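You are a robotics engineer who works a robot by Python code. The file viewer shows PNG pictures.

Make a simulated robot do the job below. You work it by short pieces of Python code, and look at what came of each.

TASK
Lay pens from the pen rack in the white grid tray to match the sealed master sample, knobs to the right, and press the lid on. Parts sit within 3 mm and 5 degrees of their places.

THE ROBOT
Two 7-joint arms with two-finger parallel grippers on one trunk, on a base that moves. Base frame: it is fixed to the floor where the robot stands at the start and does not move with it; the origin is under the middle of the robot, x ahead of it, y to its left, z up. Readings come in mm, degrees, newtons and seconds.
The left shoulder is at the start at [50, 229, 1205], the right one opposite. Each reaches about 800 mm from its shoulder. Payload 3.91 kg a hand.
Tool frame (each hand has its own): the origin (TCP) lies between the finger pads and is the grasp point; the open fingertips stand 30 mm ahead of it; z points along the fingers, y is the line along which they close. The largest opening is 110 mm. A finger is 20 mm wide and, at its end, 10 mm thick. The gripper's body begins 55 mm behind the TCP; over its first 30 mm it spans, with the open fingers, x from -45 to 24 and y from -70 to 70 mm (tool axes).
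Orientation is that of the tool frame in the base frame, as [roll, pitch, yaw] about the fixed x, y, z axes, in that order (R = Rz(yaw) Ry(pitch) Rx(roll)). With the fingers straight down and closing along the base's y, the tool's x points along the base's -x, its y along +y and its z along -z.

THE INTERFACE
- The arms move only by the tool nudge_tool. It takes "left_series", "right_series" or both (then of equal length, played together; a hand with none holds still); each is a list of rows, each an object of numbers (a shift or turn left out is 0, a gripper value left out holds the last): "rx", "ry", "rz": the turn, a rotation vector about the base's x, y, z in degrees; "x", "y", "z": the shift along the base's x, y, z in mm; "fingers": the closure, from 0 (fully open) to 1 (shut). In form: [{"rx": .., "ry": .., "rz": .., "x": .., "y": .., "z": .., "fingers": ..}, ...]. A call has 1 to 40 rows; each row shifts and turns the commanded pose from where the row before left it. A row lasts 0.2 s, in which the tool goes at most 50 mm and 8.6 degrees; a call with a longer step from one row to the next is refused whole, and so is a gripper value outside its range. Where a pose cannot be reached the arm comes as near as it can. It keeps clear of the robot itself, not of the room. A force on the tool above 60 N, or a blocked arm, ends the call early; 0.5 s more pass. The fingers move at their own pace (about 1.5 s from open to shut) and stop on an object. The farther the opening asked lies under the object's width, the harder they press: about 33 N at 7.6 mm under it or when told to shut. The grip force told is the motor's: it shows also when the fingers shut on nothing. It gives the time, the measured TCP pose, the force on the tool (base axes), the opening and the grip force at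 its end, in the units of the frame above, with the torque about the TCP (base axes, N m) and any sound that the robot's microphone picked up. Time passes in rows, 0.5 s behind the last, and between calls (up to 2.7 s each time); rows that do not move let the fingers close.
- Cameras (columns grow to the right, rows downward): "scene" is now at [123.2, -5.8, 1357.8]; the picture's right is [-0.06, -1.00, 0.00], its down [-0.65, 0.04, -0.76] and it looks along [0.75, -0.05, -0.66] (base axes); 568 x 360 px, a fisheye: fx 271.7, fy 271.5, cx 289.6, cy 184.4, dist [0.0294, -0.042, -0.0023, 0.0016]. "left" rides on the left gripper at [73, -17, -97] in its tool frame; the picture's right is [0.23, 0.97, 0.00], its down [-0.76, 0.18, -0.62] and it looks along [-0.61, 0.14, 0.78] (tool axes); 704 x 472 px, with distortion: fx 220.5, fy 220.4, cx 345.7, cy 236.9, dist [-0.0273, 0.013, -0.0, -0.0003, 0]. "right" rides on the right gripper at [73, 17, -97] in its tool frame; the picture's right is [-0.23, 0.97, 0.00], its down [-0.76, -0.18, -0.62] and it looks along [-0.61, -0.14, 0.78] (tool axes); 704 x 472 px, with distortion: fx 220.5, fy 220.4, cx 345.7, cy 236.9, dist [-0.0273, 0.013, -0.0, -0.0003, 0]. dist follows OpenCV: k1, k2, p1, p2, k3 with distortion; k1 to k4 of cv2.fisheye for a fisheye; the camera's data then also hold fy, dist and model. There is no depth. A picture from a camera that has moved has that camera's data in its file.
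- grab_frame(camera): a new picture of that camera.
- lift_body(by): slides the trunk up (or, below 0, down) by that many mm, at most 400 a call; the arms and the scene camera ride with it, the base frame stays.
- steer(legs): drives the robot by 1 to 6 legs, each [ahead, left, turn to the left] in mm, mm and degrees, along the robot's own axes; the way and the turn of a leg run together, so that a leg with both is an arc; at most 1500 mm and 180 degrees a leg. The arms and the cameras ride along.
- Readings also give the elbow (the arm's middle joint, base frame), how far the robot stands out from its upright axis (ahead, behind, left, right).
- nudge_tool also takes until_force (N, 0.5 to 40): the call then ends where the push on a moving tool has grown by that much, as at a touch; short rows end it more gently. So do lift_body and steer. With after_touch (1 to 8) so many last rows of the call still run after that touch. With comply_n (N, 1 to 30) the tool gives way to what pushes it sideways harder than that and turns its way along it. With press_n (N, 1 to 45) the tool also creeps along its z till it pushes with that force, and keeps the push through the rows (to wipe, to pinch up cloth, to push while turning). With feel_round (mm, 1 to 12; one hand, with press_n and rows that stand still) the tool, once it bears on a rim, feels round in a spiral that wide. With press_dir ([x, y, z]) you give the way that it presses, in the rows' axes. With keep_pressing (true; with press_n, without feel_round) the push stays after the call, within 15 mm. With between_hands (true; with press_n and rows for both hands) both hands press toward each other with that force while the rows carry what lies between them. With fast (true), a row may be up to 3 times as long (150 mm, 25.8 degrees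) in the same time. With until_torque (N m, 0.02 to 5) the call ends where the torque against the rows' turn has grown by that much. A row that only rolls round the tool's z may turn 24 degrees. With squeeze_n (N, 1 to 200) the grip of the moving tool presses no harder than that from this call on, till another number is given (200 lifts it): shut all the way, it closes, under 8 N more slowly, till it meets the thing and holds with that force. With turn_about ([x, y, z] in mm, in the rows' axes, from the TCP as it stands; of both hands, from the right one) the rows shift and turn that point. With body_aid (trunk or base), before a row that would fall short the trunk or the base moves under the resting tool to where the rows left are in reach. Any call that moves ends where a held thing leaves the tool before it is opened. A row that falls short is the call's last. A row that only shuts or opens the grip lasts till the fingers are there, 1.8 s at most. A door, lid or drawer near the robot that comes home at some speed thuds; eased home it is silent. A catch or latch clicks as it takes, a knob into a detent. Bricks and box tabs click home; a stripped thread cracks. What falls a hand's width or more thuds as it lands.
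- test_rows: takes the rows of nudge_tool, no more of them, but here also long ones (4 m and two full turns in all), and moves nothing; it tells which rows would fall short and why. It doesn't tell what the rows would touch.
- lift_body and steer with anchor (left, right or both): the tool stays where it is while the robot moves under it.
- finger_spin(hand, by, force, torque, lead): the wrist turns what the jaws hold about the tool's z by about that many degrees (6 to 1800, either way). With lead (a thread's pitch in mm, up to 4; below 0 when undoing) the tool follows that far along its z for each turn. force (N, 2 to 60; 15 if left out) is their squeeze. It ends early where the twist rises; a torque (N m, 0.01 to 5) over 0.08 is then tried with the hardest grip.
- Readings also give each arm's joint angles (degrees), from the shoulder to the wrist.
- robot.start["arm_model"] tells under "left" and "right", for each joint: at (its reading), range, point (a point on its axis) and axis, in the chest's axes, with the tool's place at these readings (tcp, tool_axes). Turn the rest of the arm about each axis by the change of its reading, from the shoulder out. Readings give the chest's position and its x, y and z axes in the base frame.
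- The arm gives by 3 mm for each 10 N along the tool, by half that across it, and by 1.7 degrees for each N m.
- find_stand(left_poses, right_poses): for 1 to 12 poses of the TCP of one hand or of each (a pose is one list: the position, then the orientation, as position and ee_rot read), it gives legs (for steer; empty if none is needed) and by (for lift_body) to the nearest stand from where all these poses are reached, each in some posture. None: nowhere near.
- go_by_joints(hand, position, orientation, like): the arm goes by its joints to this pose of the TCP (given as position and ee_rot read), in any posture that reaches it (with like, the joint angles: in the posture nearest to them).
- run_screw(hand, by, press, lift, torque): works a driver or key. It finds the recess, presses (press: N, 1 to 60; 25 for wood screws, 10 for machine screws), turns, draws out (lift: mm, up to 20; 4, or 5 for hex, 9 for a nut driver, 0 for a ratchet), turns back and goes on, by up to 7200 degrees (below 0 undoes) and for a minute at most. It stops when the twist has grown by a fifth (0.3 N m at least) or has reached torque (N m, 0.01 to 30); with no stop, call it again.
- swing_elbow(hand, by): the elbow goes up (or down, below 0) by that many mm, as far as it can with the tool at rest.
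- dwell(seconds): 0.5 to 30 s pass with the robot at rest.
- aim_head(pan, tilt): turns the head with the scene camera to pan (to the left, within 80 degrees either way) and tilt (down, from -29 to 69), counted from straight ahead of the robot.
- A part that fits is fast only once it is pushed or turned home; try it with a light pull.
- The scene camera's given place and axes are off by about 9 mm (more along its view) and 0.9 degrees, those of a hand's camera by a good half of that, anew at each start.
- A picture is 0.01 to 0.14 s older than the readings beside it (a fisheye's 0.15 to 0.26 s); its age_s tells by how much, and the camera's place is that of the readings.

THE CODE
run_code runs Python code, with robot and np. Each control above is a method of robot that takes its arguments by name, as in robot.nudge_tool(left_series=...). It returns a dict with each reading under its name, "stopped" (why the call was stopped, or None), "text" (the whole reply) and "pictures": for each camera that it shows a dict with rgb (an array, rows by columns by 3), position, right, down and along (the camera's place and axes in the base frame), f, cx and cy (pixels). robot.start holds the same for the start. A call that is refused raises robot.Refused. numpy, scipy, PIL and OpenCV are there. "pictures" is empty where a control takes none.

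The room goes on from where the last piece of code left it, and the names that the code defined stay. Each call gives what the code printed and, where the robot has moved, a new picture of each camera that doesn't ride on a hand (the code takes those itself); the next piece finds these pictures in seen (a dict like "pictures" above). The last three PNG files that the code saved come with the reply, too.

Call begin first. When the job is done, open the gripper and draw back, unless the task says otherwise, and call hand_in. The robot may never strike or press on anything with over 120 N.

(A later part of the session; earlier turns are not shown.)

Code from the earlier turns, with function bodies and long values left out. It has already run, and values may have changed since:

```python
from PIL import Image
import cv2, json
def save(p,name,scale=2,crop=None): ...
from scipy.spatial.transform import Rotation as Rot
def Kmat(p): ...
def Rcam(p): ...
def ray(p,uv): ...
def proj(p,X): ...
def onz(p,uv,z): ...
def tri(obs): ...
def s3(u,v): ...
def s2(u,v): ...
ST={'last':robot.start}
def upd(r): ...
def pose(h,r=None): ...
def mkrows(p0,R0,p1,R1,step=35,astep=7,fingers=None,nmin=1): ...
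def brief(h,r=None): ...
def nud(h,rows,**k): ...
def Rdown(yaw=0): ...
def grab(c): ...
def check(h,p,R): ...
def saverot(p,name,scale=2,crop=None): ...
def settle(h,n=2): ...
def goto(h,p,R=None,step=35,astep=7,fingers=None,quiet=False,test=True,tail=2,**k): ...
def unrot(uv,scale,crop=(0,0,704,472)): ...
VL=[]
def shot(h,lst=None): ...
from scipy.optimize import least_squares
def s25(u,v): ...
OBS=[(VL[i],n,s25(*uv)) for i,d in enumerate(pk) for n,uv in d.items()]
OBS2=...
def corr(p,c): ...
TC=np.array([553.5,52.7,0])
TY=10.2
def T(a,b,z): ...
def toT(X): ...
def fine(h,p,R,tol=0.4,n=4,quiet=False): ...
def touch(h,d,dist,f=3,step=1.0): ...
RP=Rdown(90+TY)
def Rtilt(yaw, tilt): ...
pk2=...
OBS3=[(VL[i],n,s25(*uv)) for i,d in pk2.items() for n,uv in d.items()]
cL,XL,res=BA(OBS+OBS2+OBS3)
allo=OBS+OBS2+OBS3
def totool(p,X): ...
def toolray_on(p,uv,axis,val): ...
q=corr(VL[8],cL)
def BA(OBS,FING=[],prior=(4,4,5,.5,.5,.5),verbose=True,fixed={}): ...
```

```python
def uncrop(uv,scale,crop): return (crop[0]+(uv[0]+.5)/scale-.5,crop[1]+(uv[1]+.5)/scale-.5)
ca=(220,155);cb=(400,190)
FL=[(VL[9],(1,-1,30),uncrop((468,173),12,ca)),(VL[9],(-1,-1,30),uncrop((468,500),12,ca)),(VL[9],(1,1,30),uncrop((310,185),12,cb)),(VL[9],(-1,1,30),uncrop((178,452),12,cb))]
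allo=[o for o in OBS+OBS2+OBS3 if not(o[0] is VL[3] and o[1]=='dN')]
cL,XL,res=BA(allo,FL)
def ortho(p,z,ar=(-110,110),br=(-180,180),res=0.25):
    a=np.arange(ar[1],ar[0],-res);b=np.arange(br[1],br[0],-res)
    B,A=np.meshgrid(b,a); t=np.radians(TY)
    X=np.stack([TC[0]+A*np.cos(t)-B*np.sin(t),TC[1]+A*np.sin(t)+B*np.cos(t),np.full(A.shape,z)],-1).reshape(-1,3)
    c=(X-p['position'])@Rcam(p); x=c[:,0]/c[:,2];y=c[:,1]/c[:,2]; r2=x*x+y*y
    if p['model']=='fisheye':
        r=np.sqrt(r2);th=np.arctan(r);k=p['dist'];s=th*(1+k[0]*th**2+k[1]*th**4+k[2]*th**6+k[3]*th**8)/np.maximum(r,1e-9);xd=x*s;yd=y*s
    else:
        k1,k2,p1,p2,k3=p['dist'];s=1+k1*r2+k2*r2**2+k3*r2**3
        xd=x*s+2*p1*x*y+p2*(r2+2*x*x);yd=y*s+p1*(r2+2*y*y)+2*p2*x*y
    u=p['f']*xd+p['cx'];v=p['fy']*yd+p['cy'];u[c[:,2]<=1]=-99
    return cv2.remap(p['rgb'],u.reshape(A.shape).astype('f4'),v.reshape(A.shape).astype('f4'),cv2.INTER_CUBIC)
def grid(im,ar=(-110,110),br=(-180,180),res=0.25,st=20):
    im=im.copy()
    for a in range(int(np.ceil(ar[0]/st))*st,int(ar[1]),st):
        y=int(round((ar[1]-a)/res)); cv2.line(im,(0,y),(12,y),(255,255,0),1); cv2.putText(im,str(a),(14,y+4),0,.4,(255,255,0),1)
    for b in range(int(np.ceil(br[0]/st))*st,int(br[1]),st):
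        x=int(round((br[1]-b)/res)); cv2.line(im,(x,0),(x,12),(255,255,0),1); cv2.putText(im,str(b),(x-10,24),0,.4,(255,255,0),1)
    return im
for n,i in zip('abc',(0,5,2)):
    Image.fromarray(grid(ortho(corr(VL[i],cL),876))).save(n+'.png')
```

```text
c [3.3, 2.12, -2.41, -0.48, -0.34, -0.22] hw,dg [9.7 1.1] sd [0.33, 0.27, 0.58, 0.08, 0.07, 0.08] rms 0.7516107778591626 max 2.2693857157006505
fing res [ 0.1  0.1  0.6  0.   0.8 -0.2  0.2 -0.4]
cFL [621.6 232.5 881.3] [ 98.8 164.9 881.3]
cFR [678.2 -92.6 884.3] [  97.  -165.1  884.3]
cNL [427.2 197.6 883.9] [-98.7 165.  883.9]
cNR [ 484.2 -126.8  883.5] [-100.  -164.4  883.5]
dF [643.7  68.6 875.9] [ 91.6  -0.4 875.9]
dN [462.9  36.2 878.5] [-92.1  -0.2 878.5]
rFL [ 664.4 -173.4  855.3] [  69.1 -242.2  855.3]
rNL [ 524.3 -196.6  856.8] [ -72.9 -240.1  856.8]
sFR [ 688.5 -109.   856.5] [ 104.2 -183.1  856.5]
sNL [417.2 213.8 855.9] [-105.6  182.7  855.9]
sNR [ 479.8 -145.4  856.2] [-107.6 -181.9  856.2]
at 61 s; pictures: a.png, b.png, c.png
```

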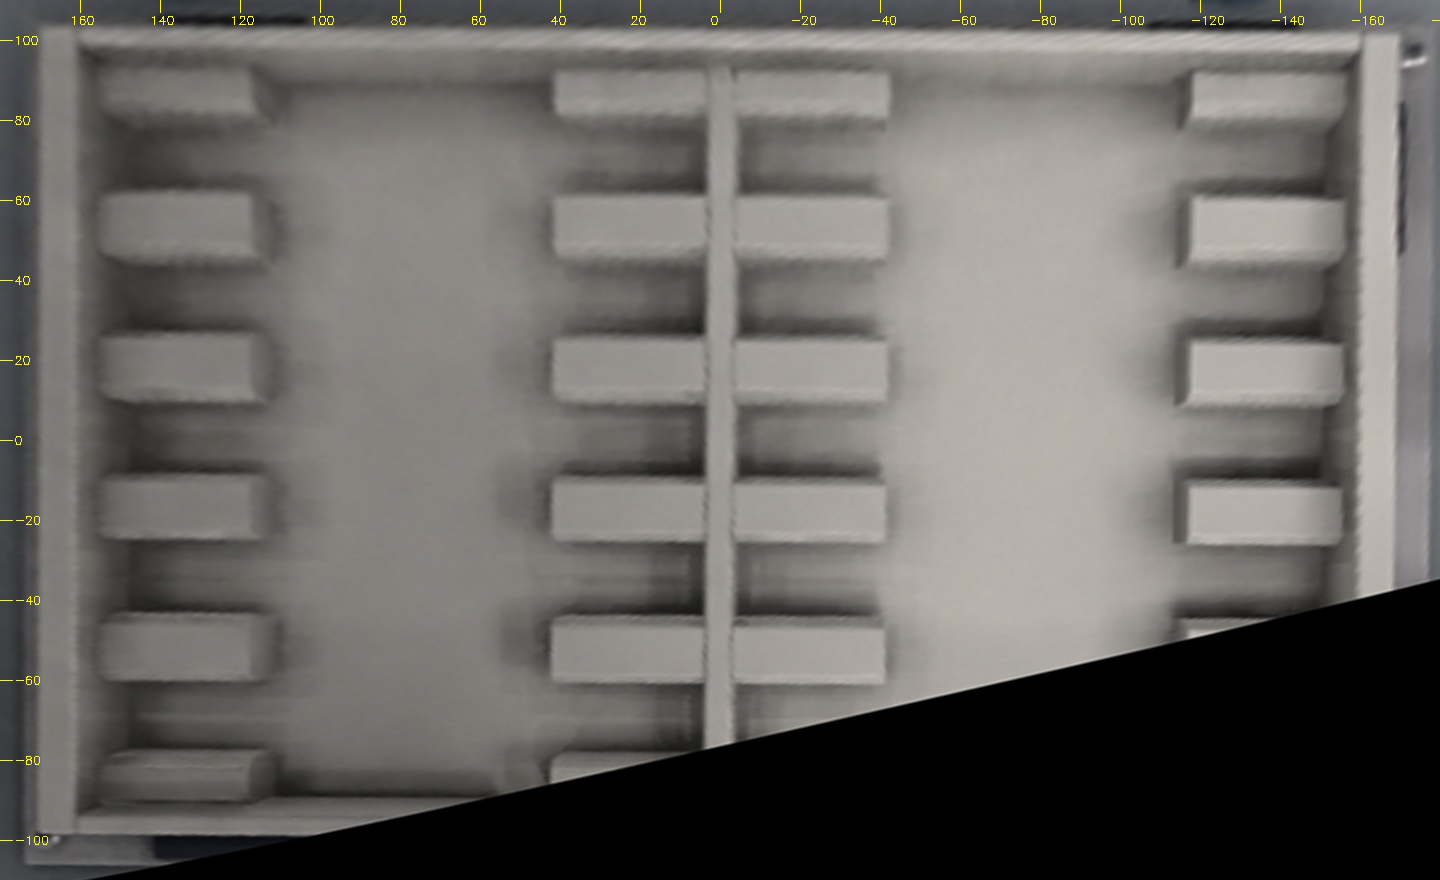

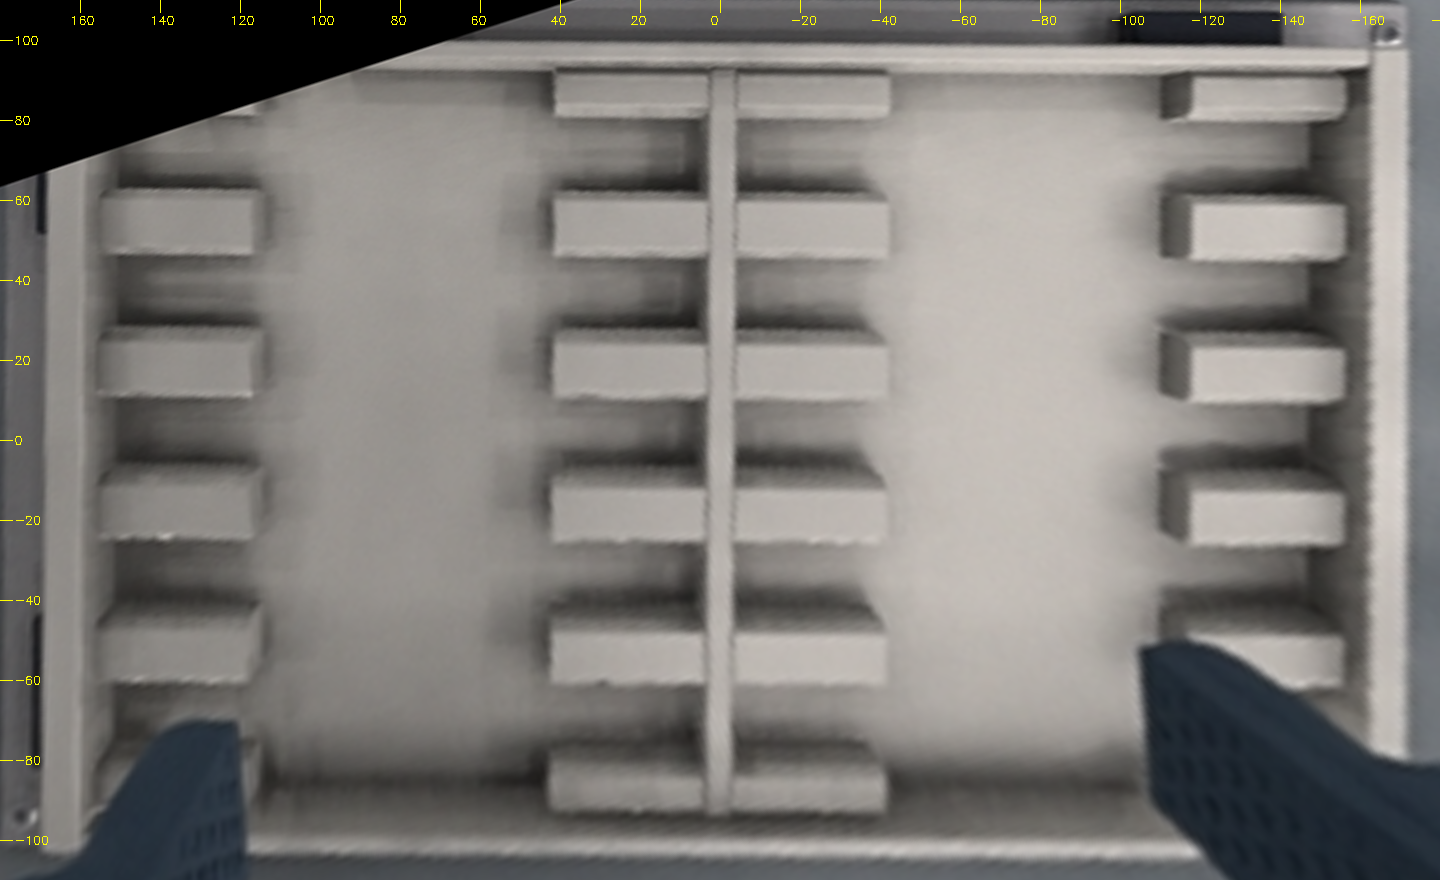

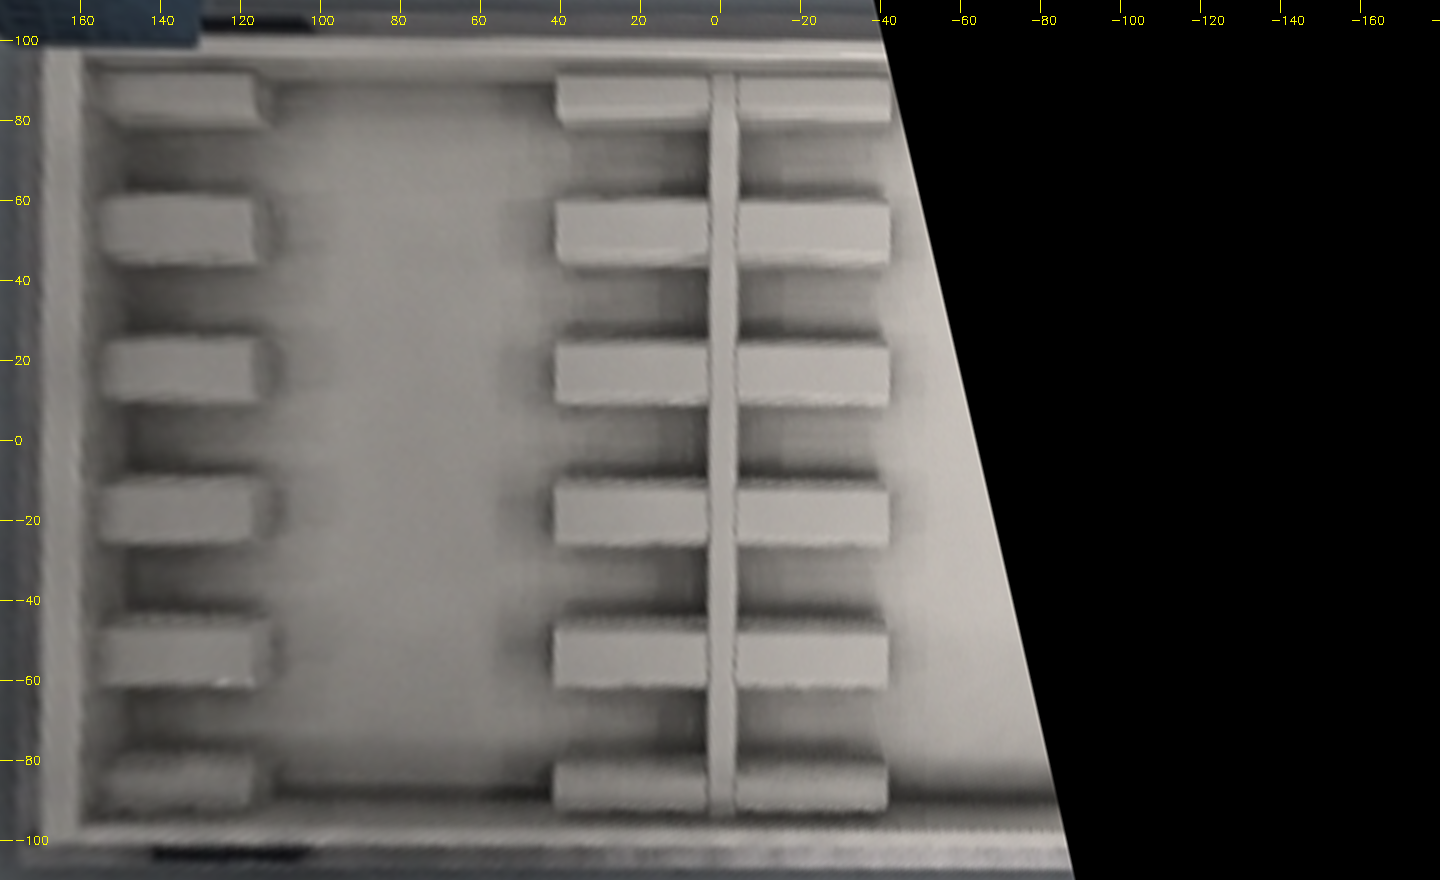

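```python
TC=T(-0.2,-0.2,0); TY=9.87; RP=Rdown(90+TY)
goto('left',T(-30,150,1130),RP)
VR=[]
goto('right',[540,-260,1090],Rtilt(TY,0)); shot('right',VR)
goto('right',[610,-290,1110],Rtilt(TY,-20)); shot('right',VR)
goto('right',[600,-290,1100],Rtilt(TY+70,-15)); shot('right',VR)
print(ST['last']['right_joint angles'])
for i in (0,1,2): save(VR[i],f'v{i}.png',2.5,crop=(0,0,704,330))
```

```text
left t 64.1 pos [497.2, 195.1, 1130.5] rot [-179.8, -0.4, -80.4] F [-0.1, -0.5, 0.1] gap 110.0 gf 0.0 stop None
right t 65.5 pos [539.8, -262.1, 1089.2] rot [179.9, -0.3, -169.9] F [-0.6, -0.4, -0.5] gap 110.1 gf 0.1 stop None
right t 67.3 pos [612.4, -290.1, 1110.2] rot [180.0, -19.9, -170.3] F [-0.5, -1.3, 0.0] gap 110.1 gf 0.1 stop None
Traceback (most recent call last):
  File "code20", line 7, in <module>
    goto('right',[600,-290,1100],Rtilt(TY+70,-15)); shot('right',VR)
    ~~~~^^^^^^^^^^^^^^^^^^^^^^^^^^^^^^^^^^^^^^^^^^
  File "code8", line 11, in goto
    raise RuntimeError(t['text'])
RuntimeError: right hand would fall short: row 5, 6, 7, 8, 9, 10, 11 (row 5: joint 1, 7 at its end (1 is at the shoulder); short by 1.0 mm and 3.0 degrees; another posture of the arm reaches the last pose; with body_aid the robot looks for a place from which the rows are in reach)
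at 68 s; pictures: scene
```

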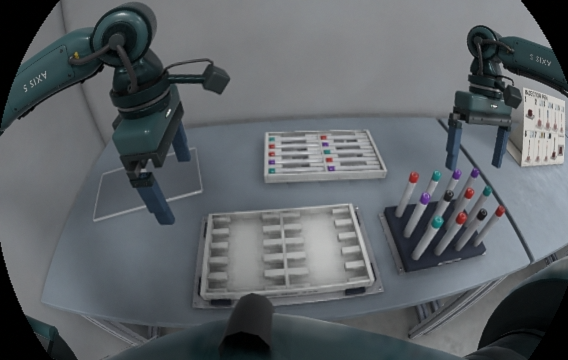

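```python
goto('right',[600,-310,1110],Rtilt(TY-70,-15)); shot('right',VR)
goto('right',[600,-290,1100],Rtilt(TY-140,-10)); shot('right',VR)
print(ST['last']['right_joint angles'],ST['last']['right_elbow'])
for i in (0,1,2): save(VR[i],f'v{i}.png',2.5,crop=(0,0,704,330))
```

```text
right t 70.5 pos [600.1, -309.8, 1110.4] rot [-179.9, -14.9, 119.7] F [0.5, -1.1, 0.0] gap 110.1 gf 0.1 stop None
right t 73.6 pos [597.3, -289.0, 1100.8] rot [-179.8, -10.0, 50.0] F [0.4, 0.1, -0.5] gap 110.1 gf 0.2 stop None
[-6.5, 129.6, -1.5, 114.6, -51.3, 58.1, -22.8] [326.2, -437.5, 1392.4]
at 74 s; pictures: scene, v0.png, v1.png, v2.png
```

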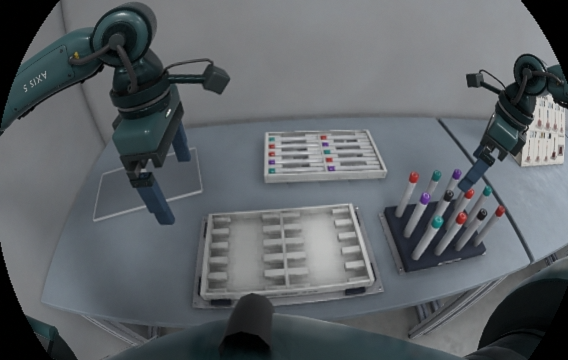

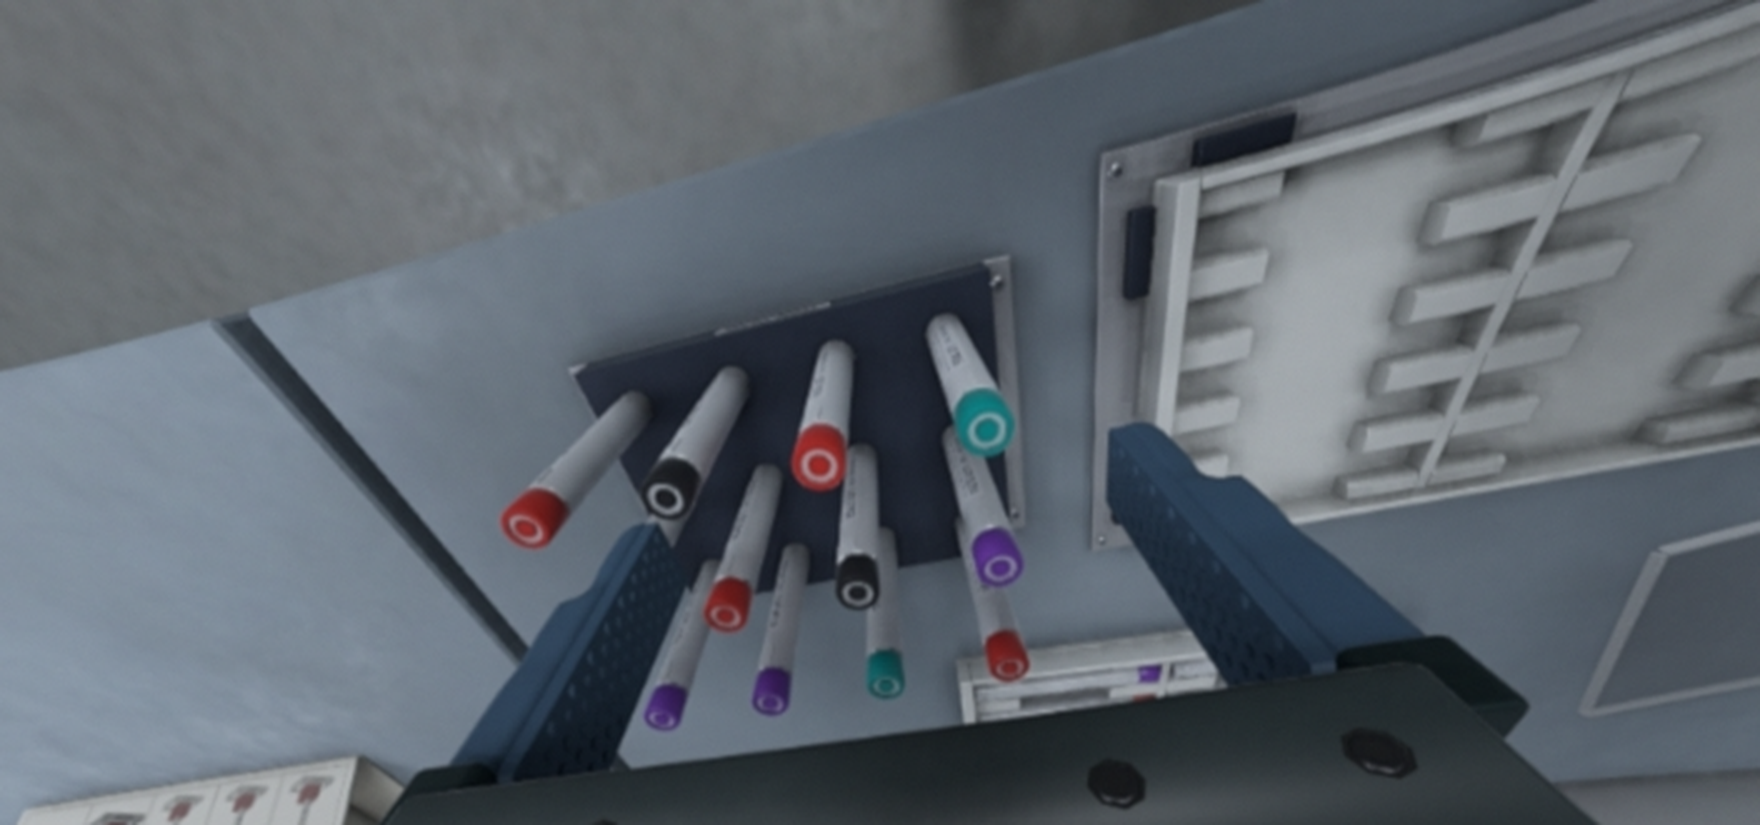

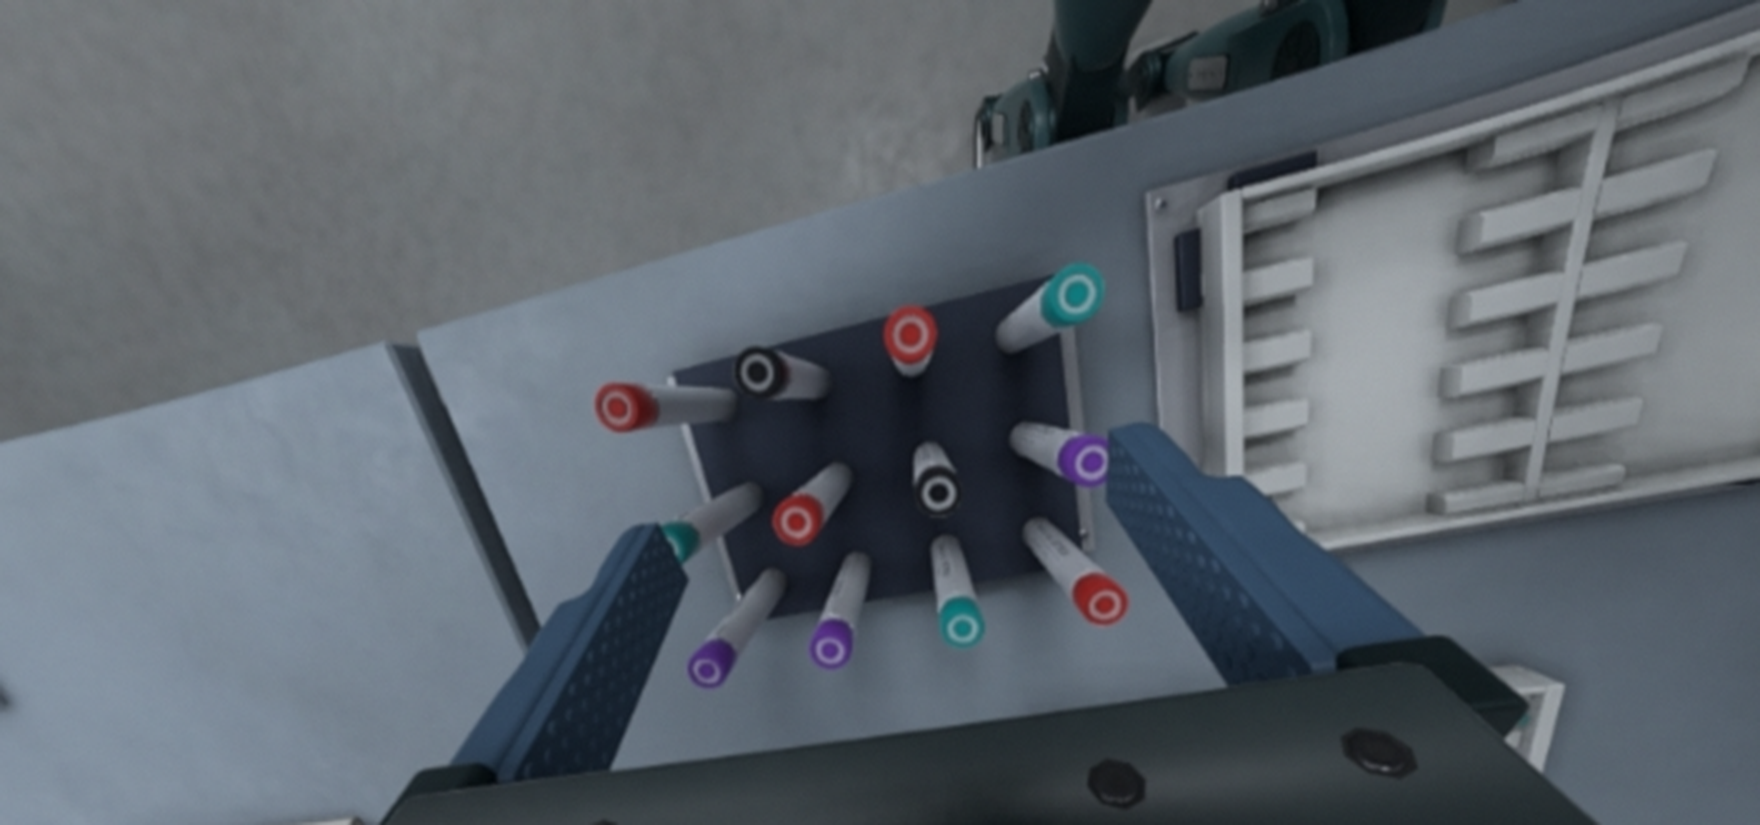

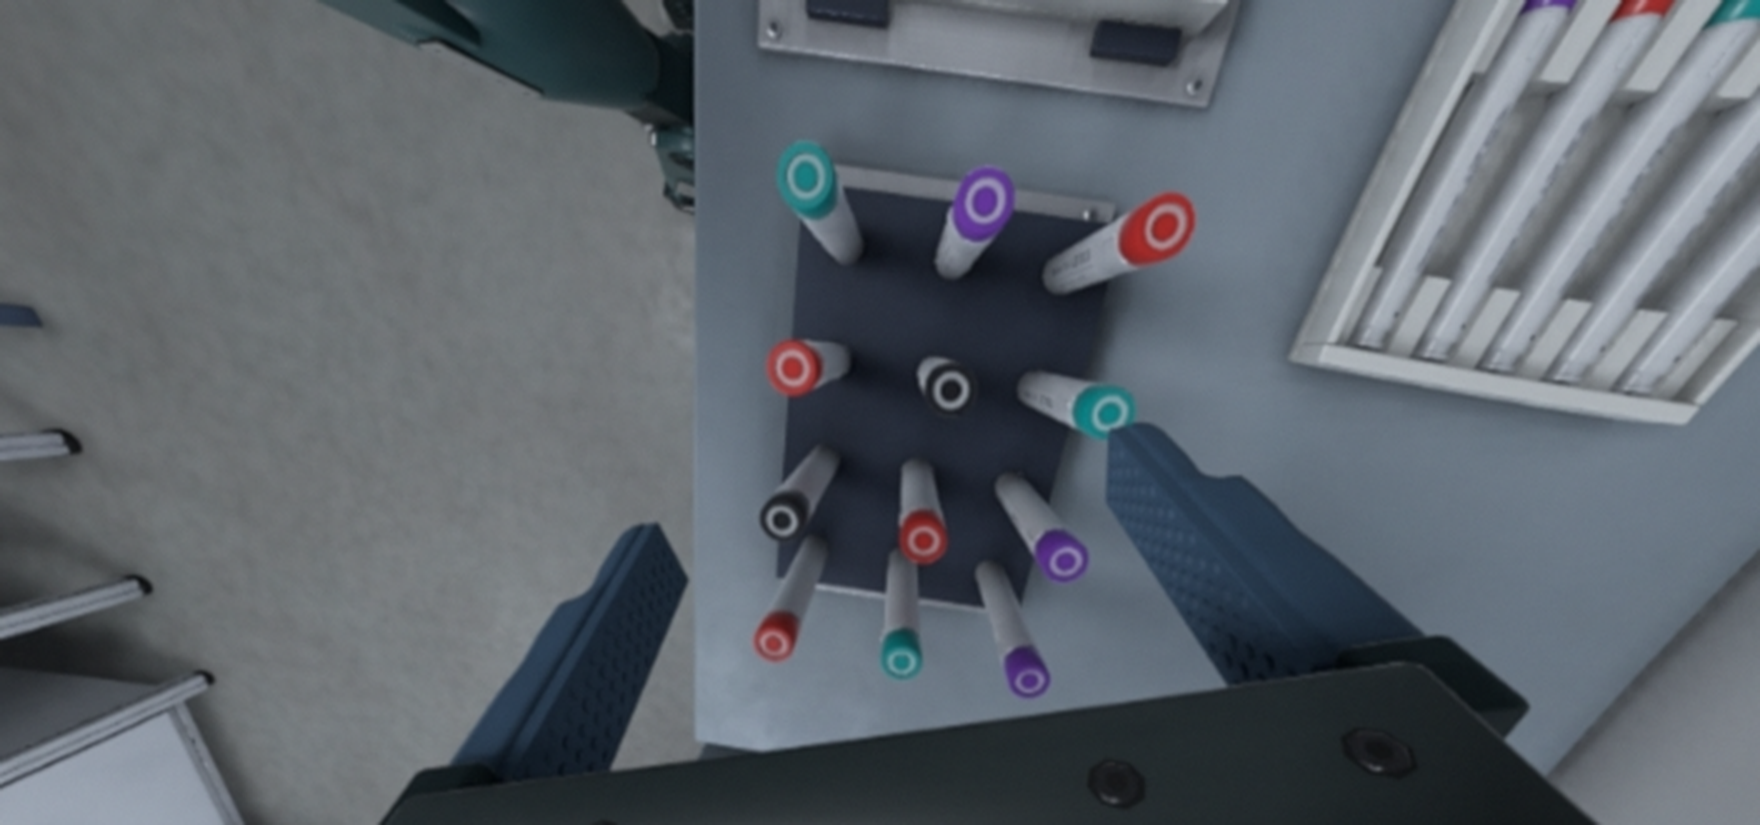

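```python
save(VR[3],'v3.png',2.5,crop=(0,0,704,330))
save(VR[0],'a.png',12,crop=(230,195,290,255)); save(VR[0],'b.png',12,crop=(425,155,485,215))
```

```text
at 74 s; pictures: v3.png, a.png, b.png
```

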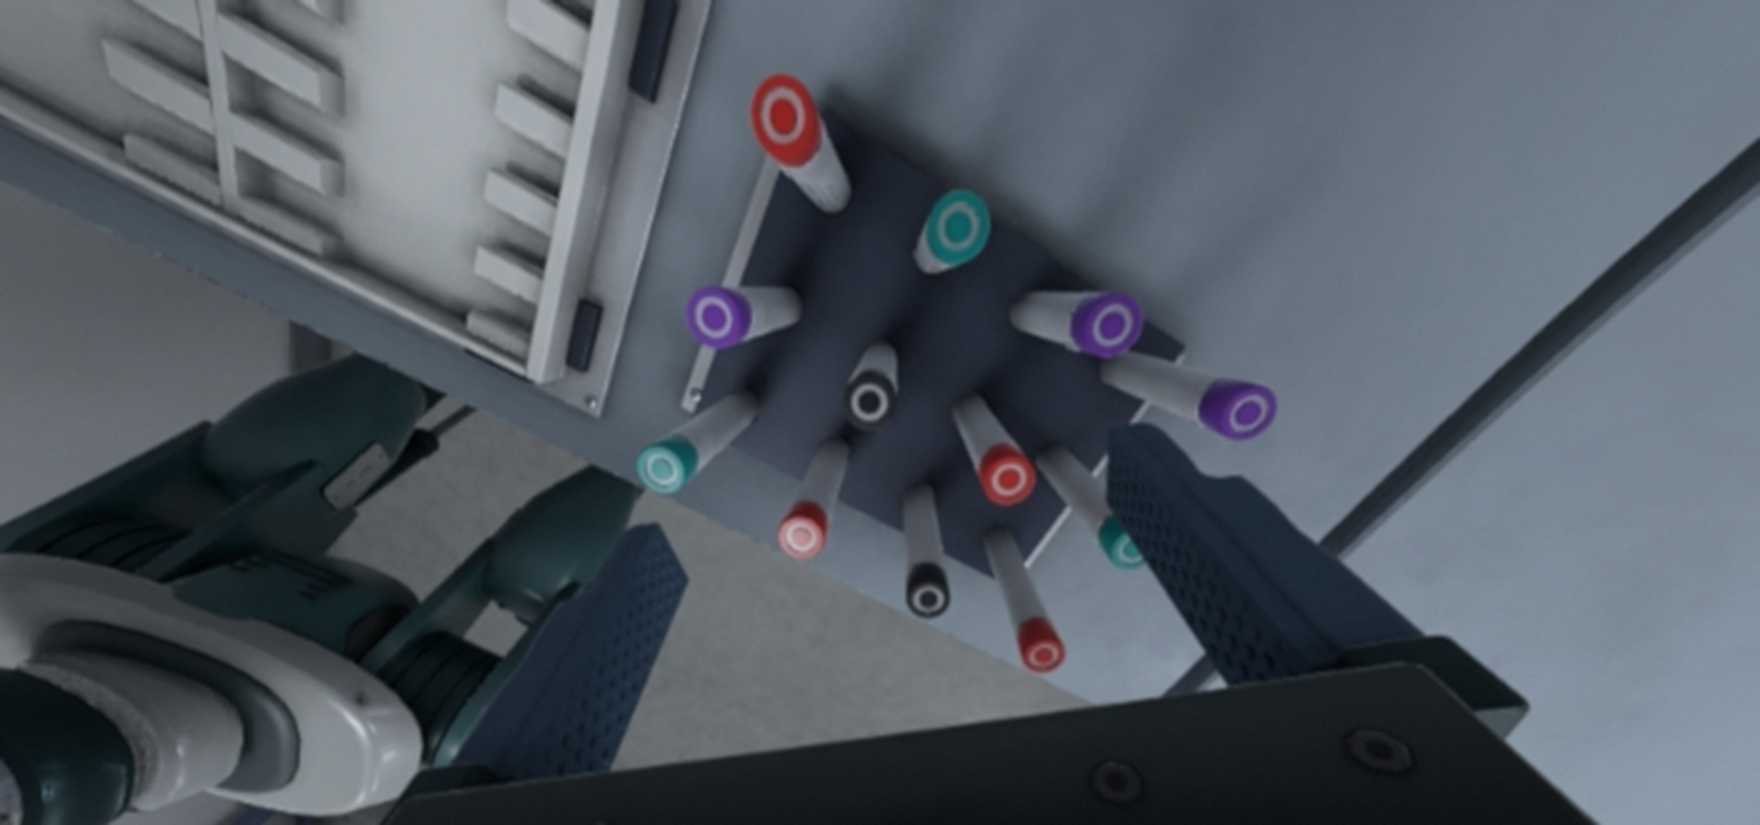

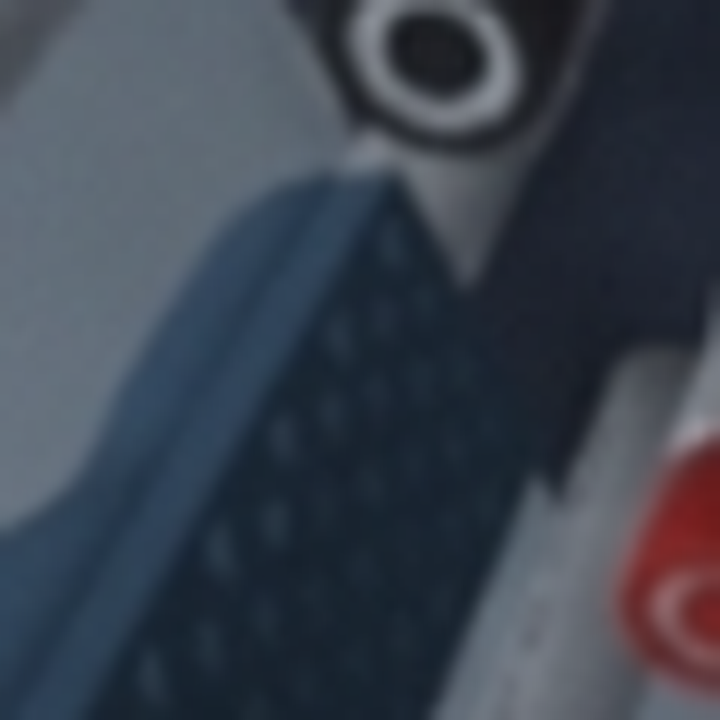

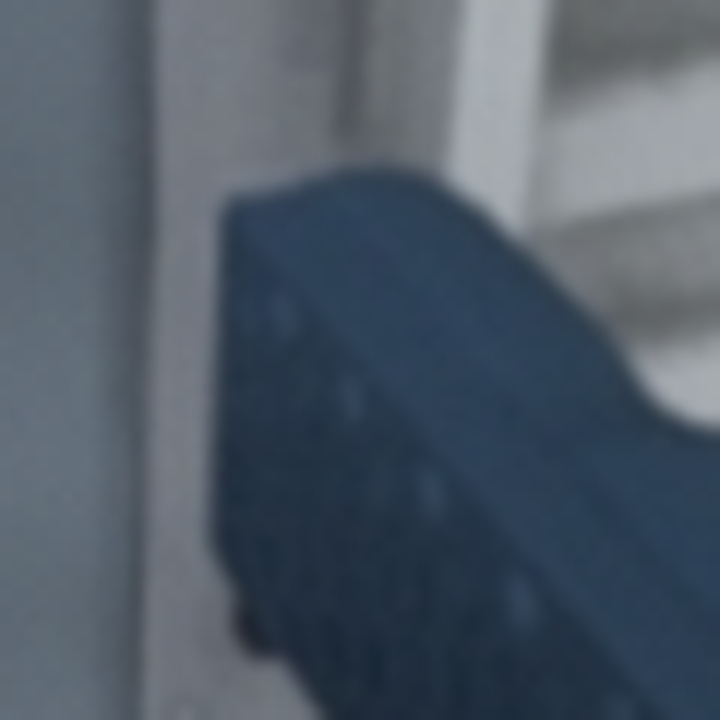

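```python
pr=[dict(F1=(987,429),F2=(818,466),F3=(665,497),F4=(525,526),M1=(1000,568),M2=(857,593),M3=(726,614),B1=(1009,666),B2=(885,686),B3=(770,702),B4=(663,717),sNR=(1116,168),sFR=(1101,540),rNL=(996,281),rFL=(1014,514),cNR=(1172,181)),
dict(F1=(1077,293),F2=(910,333),F3=(757,372),F4=(617,408),M1=(1092,461),M2=(938,493),M3=(796,522),B1=(1104,605),B2=(963,628),B3=(830,650),B4=(706,670),sNR=(1160,204),cNR=(1224,193)),
dict(F1=(806,176),F2=(792,368),F3=(781,520),F4=(773,642),M1=(985,200),M2=(950,390),M3=(923,540),M4=(901,661),B1=(1166,226),B2=(1109,412),B3=(1065,561),B4=(1029,681),sNR=(773,31),sFR=(1193,87),rFL=(1089,215)),
dict(F1=(661,468),F2=(801,536),F3=(927,598),F4=(1043,654),M1=(714,316),M2=(869,401),M3=(1009,479),M4=(1128,550),B1=(783,116),B2=(958,227),B3=(1111,325),B4=(1248,411),sNR=(591,402),rNL=(696,396))]
OR=[(VR[i],n,s25(*uv)) for i,d in enumerate(pr) for n,uv in d.items()]
FR=[(VR[0],(1,-1,30),uncrop((398,168),12,(230,195))),(VR[0],(-1,-1,30),s25(688,579)),(VR[0],(1,1,30),uncrop((222,197),12,(425,155))),(VR[0],(-1,1,30),uncrop((208,545),12,(425,155)))]
cR,XR,res=BA(OR,FR)
cR2,XR2,res=BA(OR,FR,fixed={k:XL[k] for k in('sNR','sFR','rNL','cNR')})
```

```text
c [-1.75, 1.27, 5.65, -0.03, -0.4, -0.4] hw,dg [9.6 1.7] sd [0.37, 0.33, 1.51, 0.15, 0.11, 0.1] rms 0.5887651119787269 max 3.4378844515829887
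fing res [-0.1  0.   0.1  0.2 -0.1  0.1 -0.  -0.1]
B1 [ 658.  -204.7 1002.3] [  59.1 -271.3 1002.3]
B2 [ 667.8 -262.8 1003. ] [  58.7 -330.2 1003. ]
B3 [ 678.1 -320.6 1002.2] [  59.  -389.  1002.2]
B4 [ 689.3 -379.4 1000.6] [  59.9 -448.8 1000.6]
F1 [ 542.1 -224.9 1003.3] [ -58.7 -271.3 1003.3]
F2 [ 552.4 -283.  1003.9] [ -58.5 -330.3 1003.9]
F3 [ 562.1 -340.7 1003.1] [ -58.7 -388.9 1003.1]
F4 [ 572.3 -399.2 1001.8] [ -58.8 -448.3 1001.8]
M1 [ 599.9 -215.1 1003.4] [   0.  -271.5 1003.4]
M2 [ 610.  -272.9 1003.5] [   0.  -330.3 1003.5]
M3 [ 620.2 -330.8 1002.3] [   0.1 -389.1 1002.3]
M4 [ 629.  -385.1 1007.2] [  -0.5 -444.  1007.2]
cNR [ 481.8 -129.5  886.7] [-101.7 -167.1  886.7]
rFL [ 663.  -172.6  856. ] [  69.5 -240.5  856. ]
rNL [ 522.3 -196.1  851.5] [ -73.2 -239.5  851.5]
sFR [ 688.1 -108.4  854.1] [ 105.2 -181.5  854.1]
sNR [ 476.6 -143.6  851.5] [-109.2 -180.   851.5]
c [-1.49, 0.86, 5.6, -0.17, -0.49, -0.31] hw,dg [9.7 1.7] sd [0.35, 0.32, 1.19, 0.13, 0.1, 0.11] rms 0.616085818223619 max 2.389935798278316
fing res [-0.2  0.2  0.1  0.3 -0.2 -0.  -0.1 -0.2]
B1 [ 658.  -205.1 1002.7] [  59.  -271.7 1002.7]
B2 [ 667.7 -263.1 1003.6] [  58.6 -330.5 1003.6]
B3 [ 677.8 -320.7 1002.8] [  58.7 -389.  1002.8]
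B4 [ 688.8 -379.4 1001.3] [  59.5 -448.7 1001.3]
F1 [ 542.2 -224.9 1003.4] [ -58.5 -271.3 1003.4]
F2 [ 552.4 -282.9 1004. ] [ -58.4 -330.3 1004. ]
F3 [ 562.1 -340.7 1003.2] [ -58.8 -388.8 1003.2]
F4 [ 572.1 -399.2 1002. ] [ -58.9 -448.2 1002. ]
M1 [ 600.  -215.2 1003.6] [   0.1 -271.7 1003.6]
M2 [ 610.  -273.  1003.7] [   0.1 -330.4 1003.7]
M3 [ 620.1 -330.9 1002.6] [   0.  -389.1 1002.6]
M4 [ 628.7 -384.8 1007.9] [  -0.7 -443.8 1007.9]
cNR [ 482.7 -126.8  883.6] [-100.3 -164.5  883.6]
rFL [ 663.  -173.6  857.4] [  69.2 -241.5  857.4]
rNL [ 523.5 -196.7  856.6] [ -72.1 -240.4  856.6]
sFR [ 688.1 -109.8  856.1] [ 105.  -182.9  856.1]
sNR [ 478.3 -145.2  856.2] [-107.8 -181.9  856.2]
at 74 s; pictures: none, as the robot has not moved
```

```python
RACK={}
for rn,a in zip('FMB',(-58.7,0.05,58.8)):
    for j,b in enumerate((-271.5,-330.3,-389.1,-447.9)): RACK[rn+str(j+1)]=(a,b)
EA=T(1,0,0)-T(0,0,0); EB=T(0,1,0)-T(0,0,0); EZ=np.array([0,0,1.])
def chain(h,poses):
    p0,R0=pose(h); rows=[]
    for p,R in poses:
        rows+=mkrows(p0,R0,p,R,step=1e4,astep=100); p0,R0=np.array(p),R
    return robot.test_rows(**{h+'_series':rows})['text']
ROLL=Rot.from_rotvec(EA*90,degrees=True)
for yaw in (0,-180):
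    Rp=Rdown(TY+yaw); Rh=ROLL*Rp
    for nm in ('F1','F4','B4','B1'):
        a,b=RACK[nm]
        ps=[(T(a,b,1100),Rdown(TY+(yaw-140)/2)),(T(a,b,1100),Rp),(T(a,b,1010),Rp),(T(a,b,1170),Rp),(T(-20,-90,1130),Rh)]
        print(yaw,nm,chain('right',ps)[:300])
print(chain('left',[(T(-20,0,1220),RP),(T(-20,0,1154),RP),(T(-71,-80,1000),RP),(T(-71,-80,895),RP),(T(71,-80,895),RP),(T(71,80,895),RP),(T(-71,80,895),RP)]))
```

```text
0 F1 right hand would fall short: row 5 (row 5: joint 1, 7 at its end (1 is at the shoulder); short by 38.0 mm and 18.0 degrees; another posture of the arm reaches the last pose; with body_aid the robot looks for a place from which the rows are in reach)
0 F4 right hand would fall short: row 5 (row 5: joint 1, 7 at its end (1 is at the shoulder); short by 73.0 mm and 18.0 degrees; another posture of the arm reaches the last pose; with body_aid the robot looks for a place from which the rows are in reach)
0 B4 right hand would fall short: row 5 (row 5: joint 1, 7 at its end (1 is at the shoulder); short by 78.0 mm and 19.0 degrees; another posture of the arm reaches the last pose; with body_aid the robot looks for a place from which the rows are in reach)
0 B1 right hand would fall short: row 5 (row 5: joint 1, 7 at its end (1 is at the shoulder); short by 43.0 mm and 19.0 degrees; another posture of the arm reaches the last pose; with body_aid the robot looks for a place from which the rows are in reach)
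-180 F1 every row is in reach
-180 F4 every row is in reach
-180 B4 every row is in reach
-180 B1 every row is in reach
every row is in reach
at 74 s; pictures: scene
```

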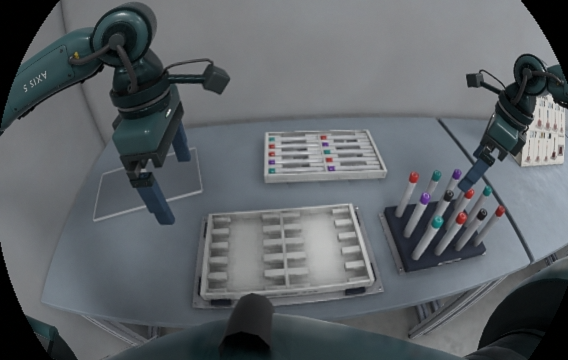

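```python
RR=Rdown(TY-180); RH=ROLL*RR
def clo(g): return float(1-g/110.1)
a,b=RACK['F1']
goto('right',T(a,b,1075),RR,fingers=clo(40)); fine('right',T(a,b,1050),RR)
p1=shot('right')
r=goto('right',T(a,b,998),RR,step=10,until_force=4); fine('right',T(a,b,998),RR)
p2=shot('right')
def mark(p,pts,scale,crop,name):
    im=np.array(Image.fromarray(p['rgb']).crop(crop).resize((int((crop[2]-crop[0])*scale),int((crop[3]-crop[1])*scale)),Image.LANCZOS))
    for X in pts:
        u=proj(p,X); x=int(round((u[0]-crop[0]+.5)*scale-.5));y=int(round((u[1]-crop[1]+.5)*scale-.5))
        cv2.drawMarker(im,(x,y),(255,255,0),cv2.MARKER_CROSS,10,1)
    if name: Image.fromarray(im).save(name)
    return im
tops=[T(a,b,1003) for a,b in RACK.values()]
mark(corr(p1,cR2),tops,3,(150,0,600,320),'a.png'); mark(corr(p2,cR2),tops,3,(150,0,600,320),'b.png');
```

```text
right t 75.8 pos [544.3, -224.9, 1074.6] rot [179.7, 0.1, 9.8] F [0.4, 0.0, 0.2] gap 39.9 gf 0.1 stop None
right fine err [-0.1 -1.3 -1.1] [0.18, 0.13, 0.33] iters 3
right t 81.7 pos [541.7, -225.9, 997.5] rot [-179.8, 0.2, 9.7] F [0.5, -0.6, -0.4] gap 39.9 gf 0.2 stop None
right fine err [-0.3 -0.8 -1.7] [-0.03, 0.2, -0.37] iters 3
at 85 s; pictures: scene, a.png, b.png
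```

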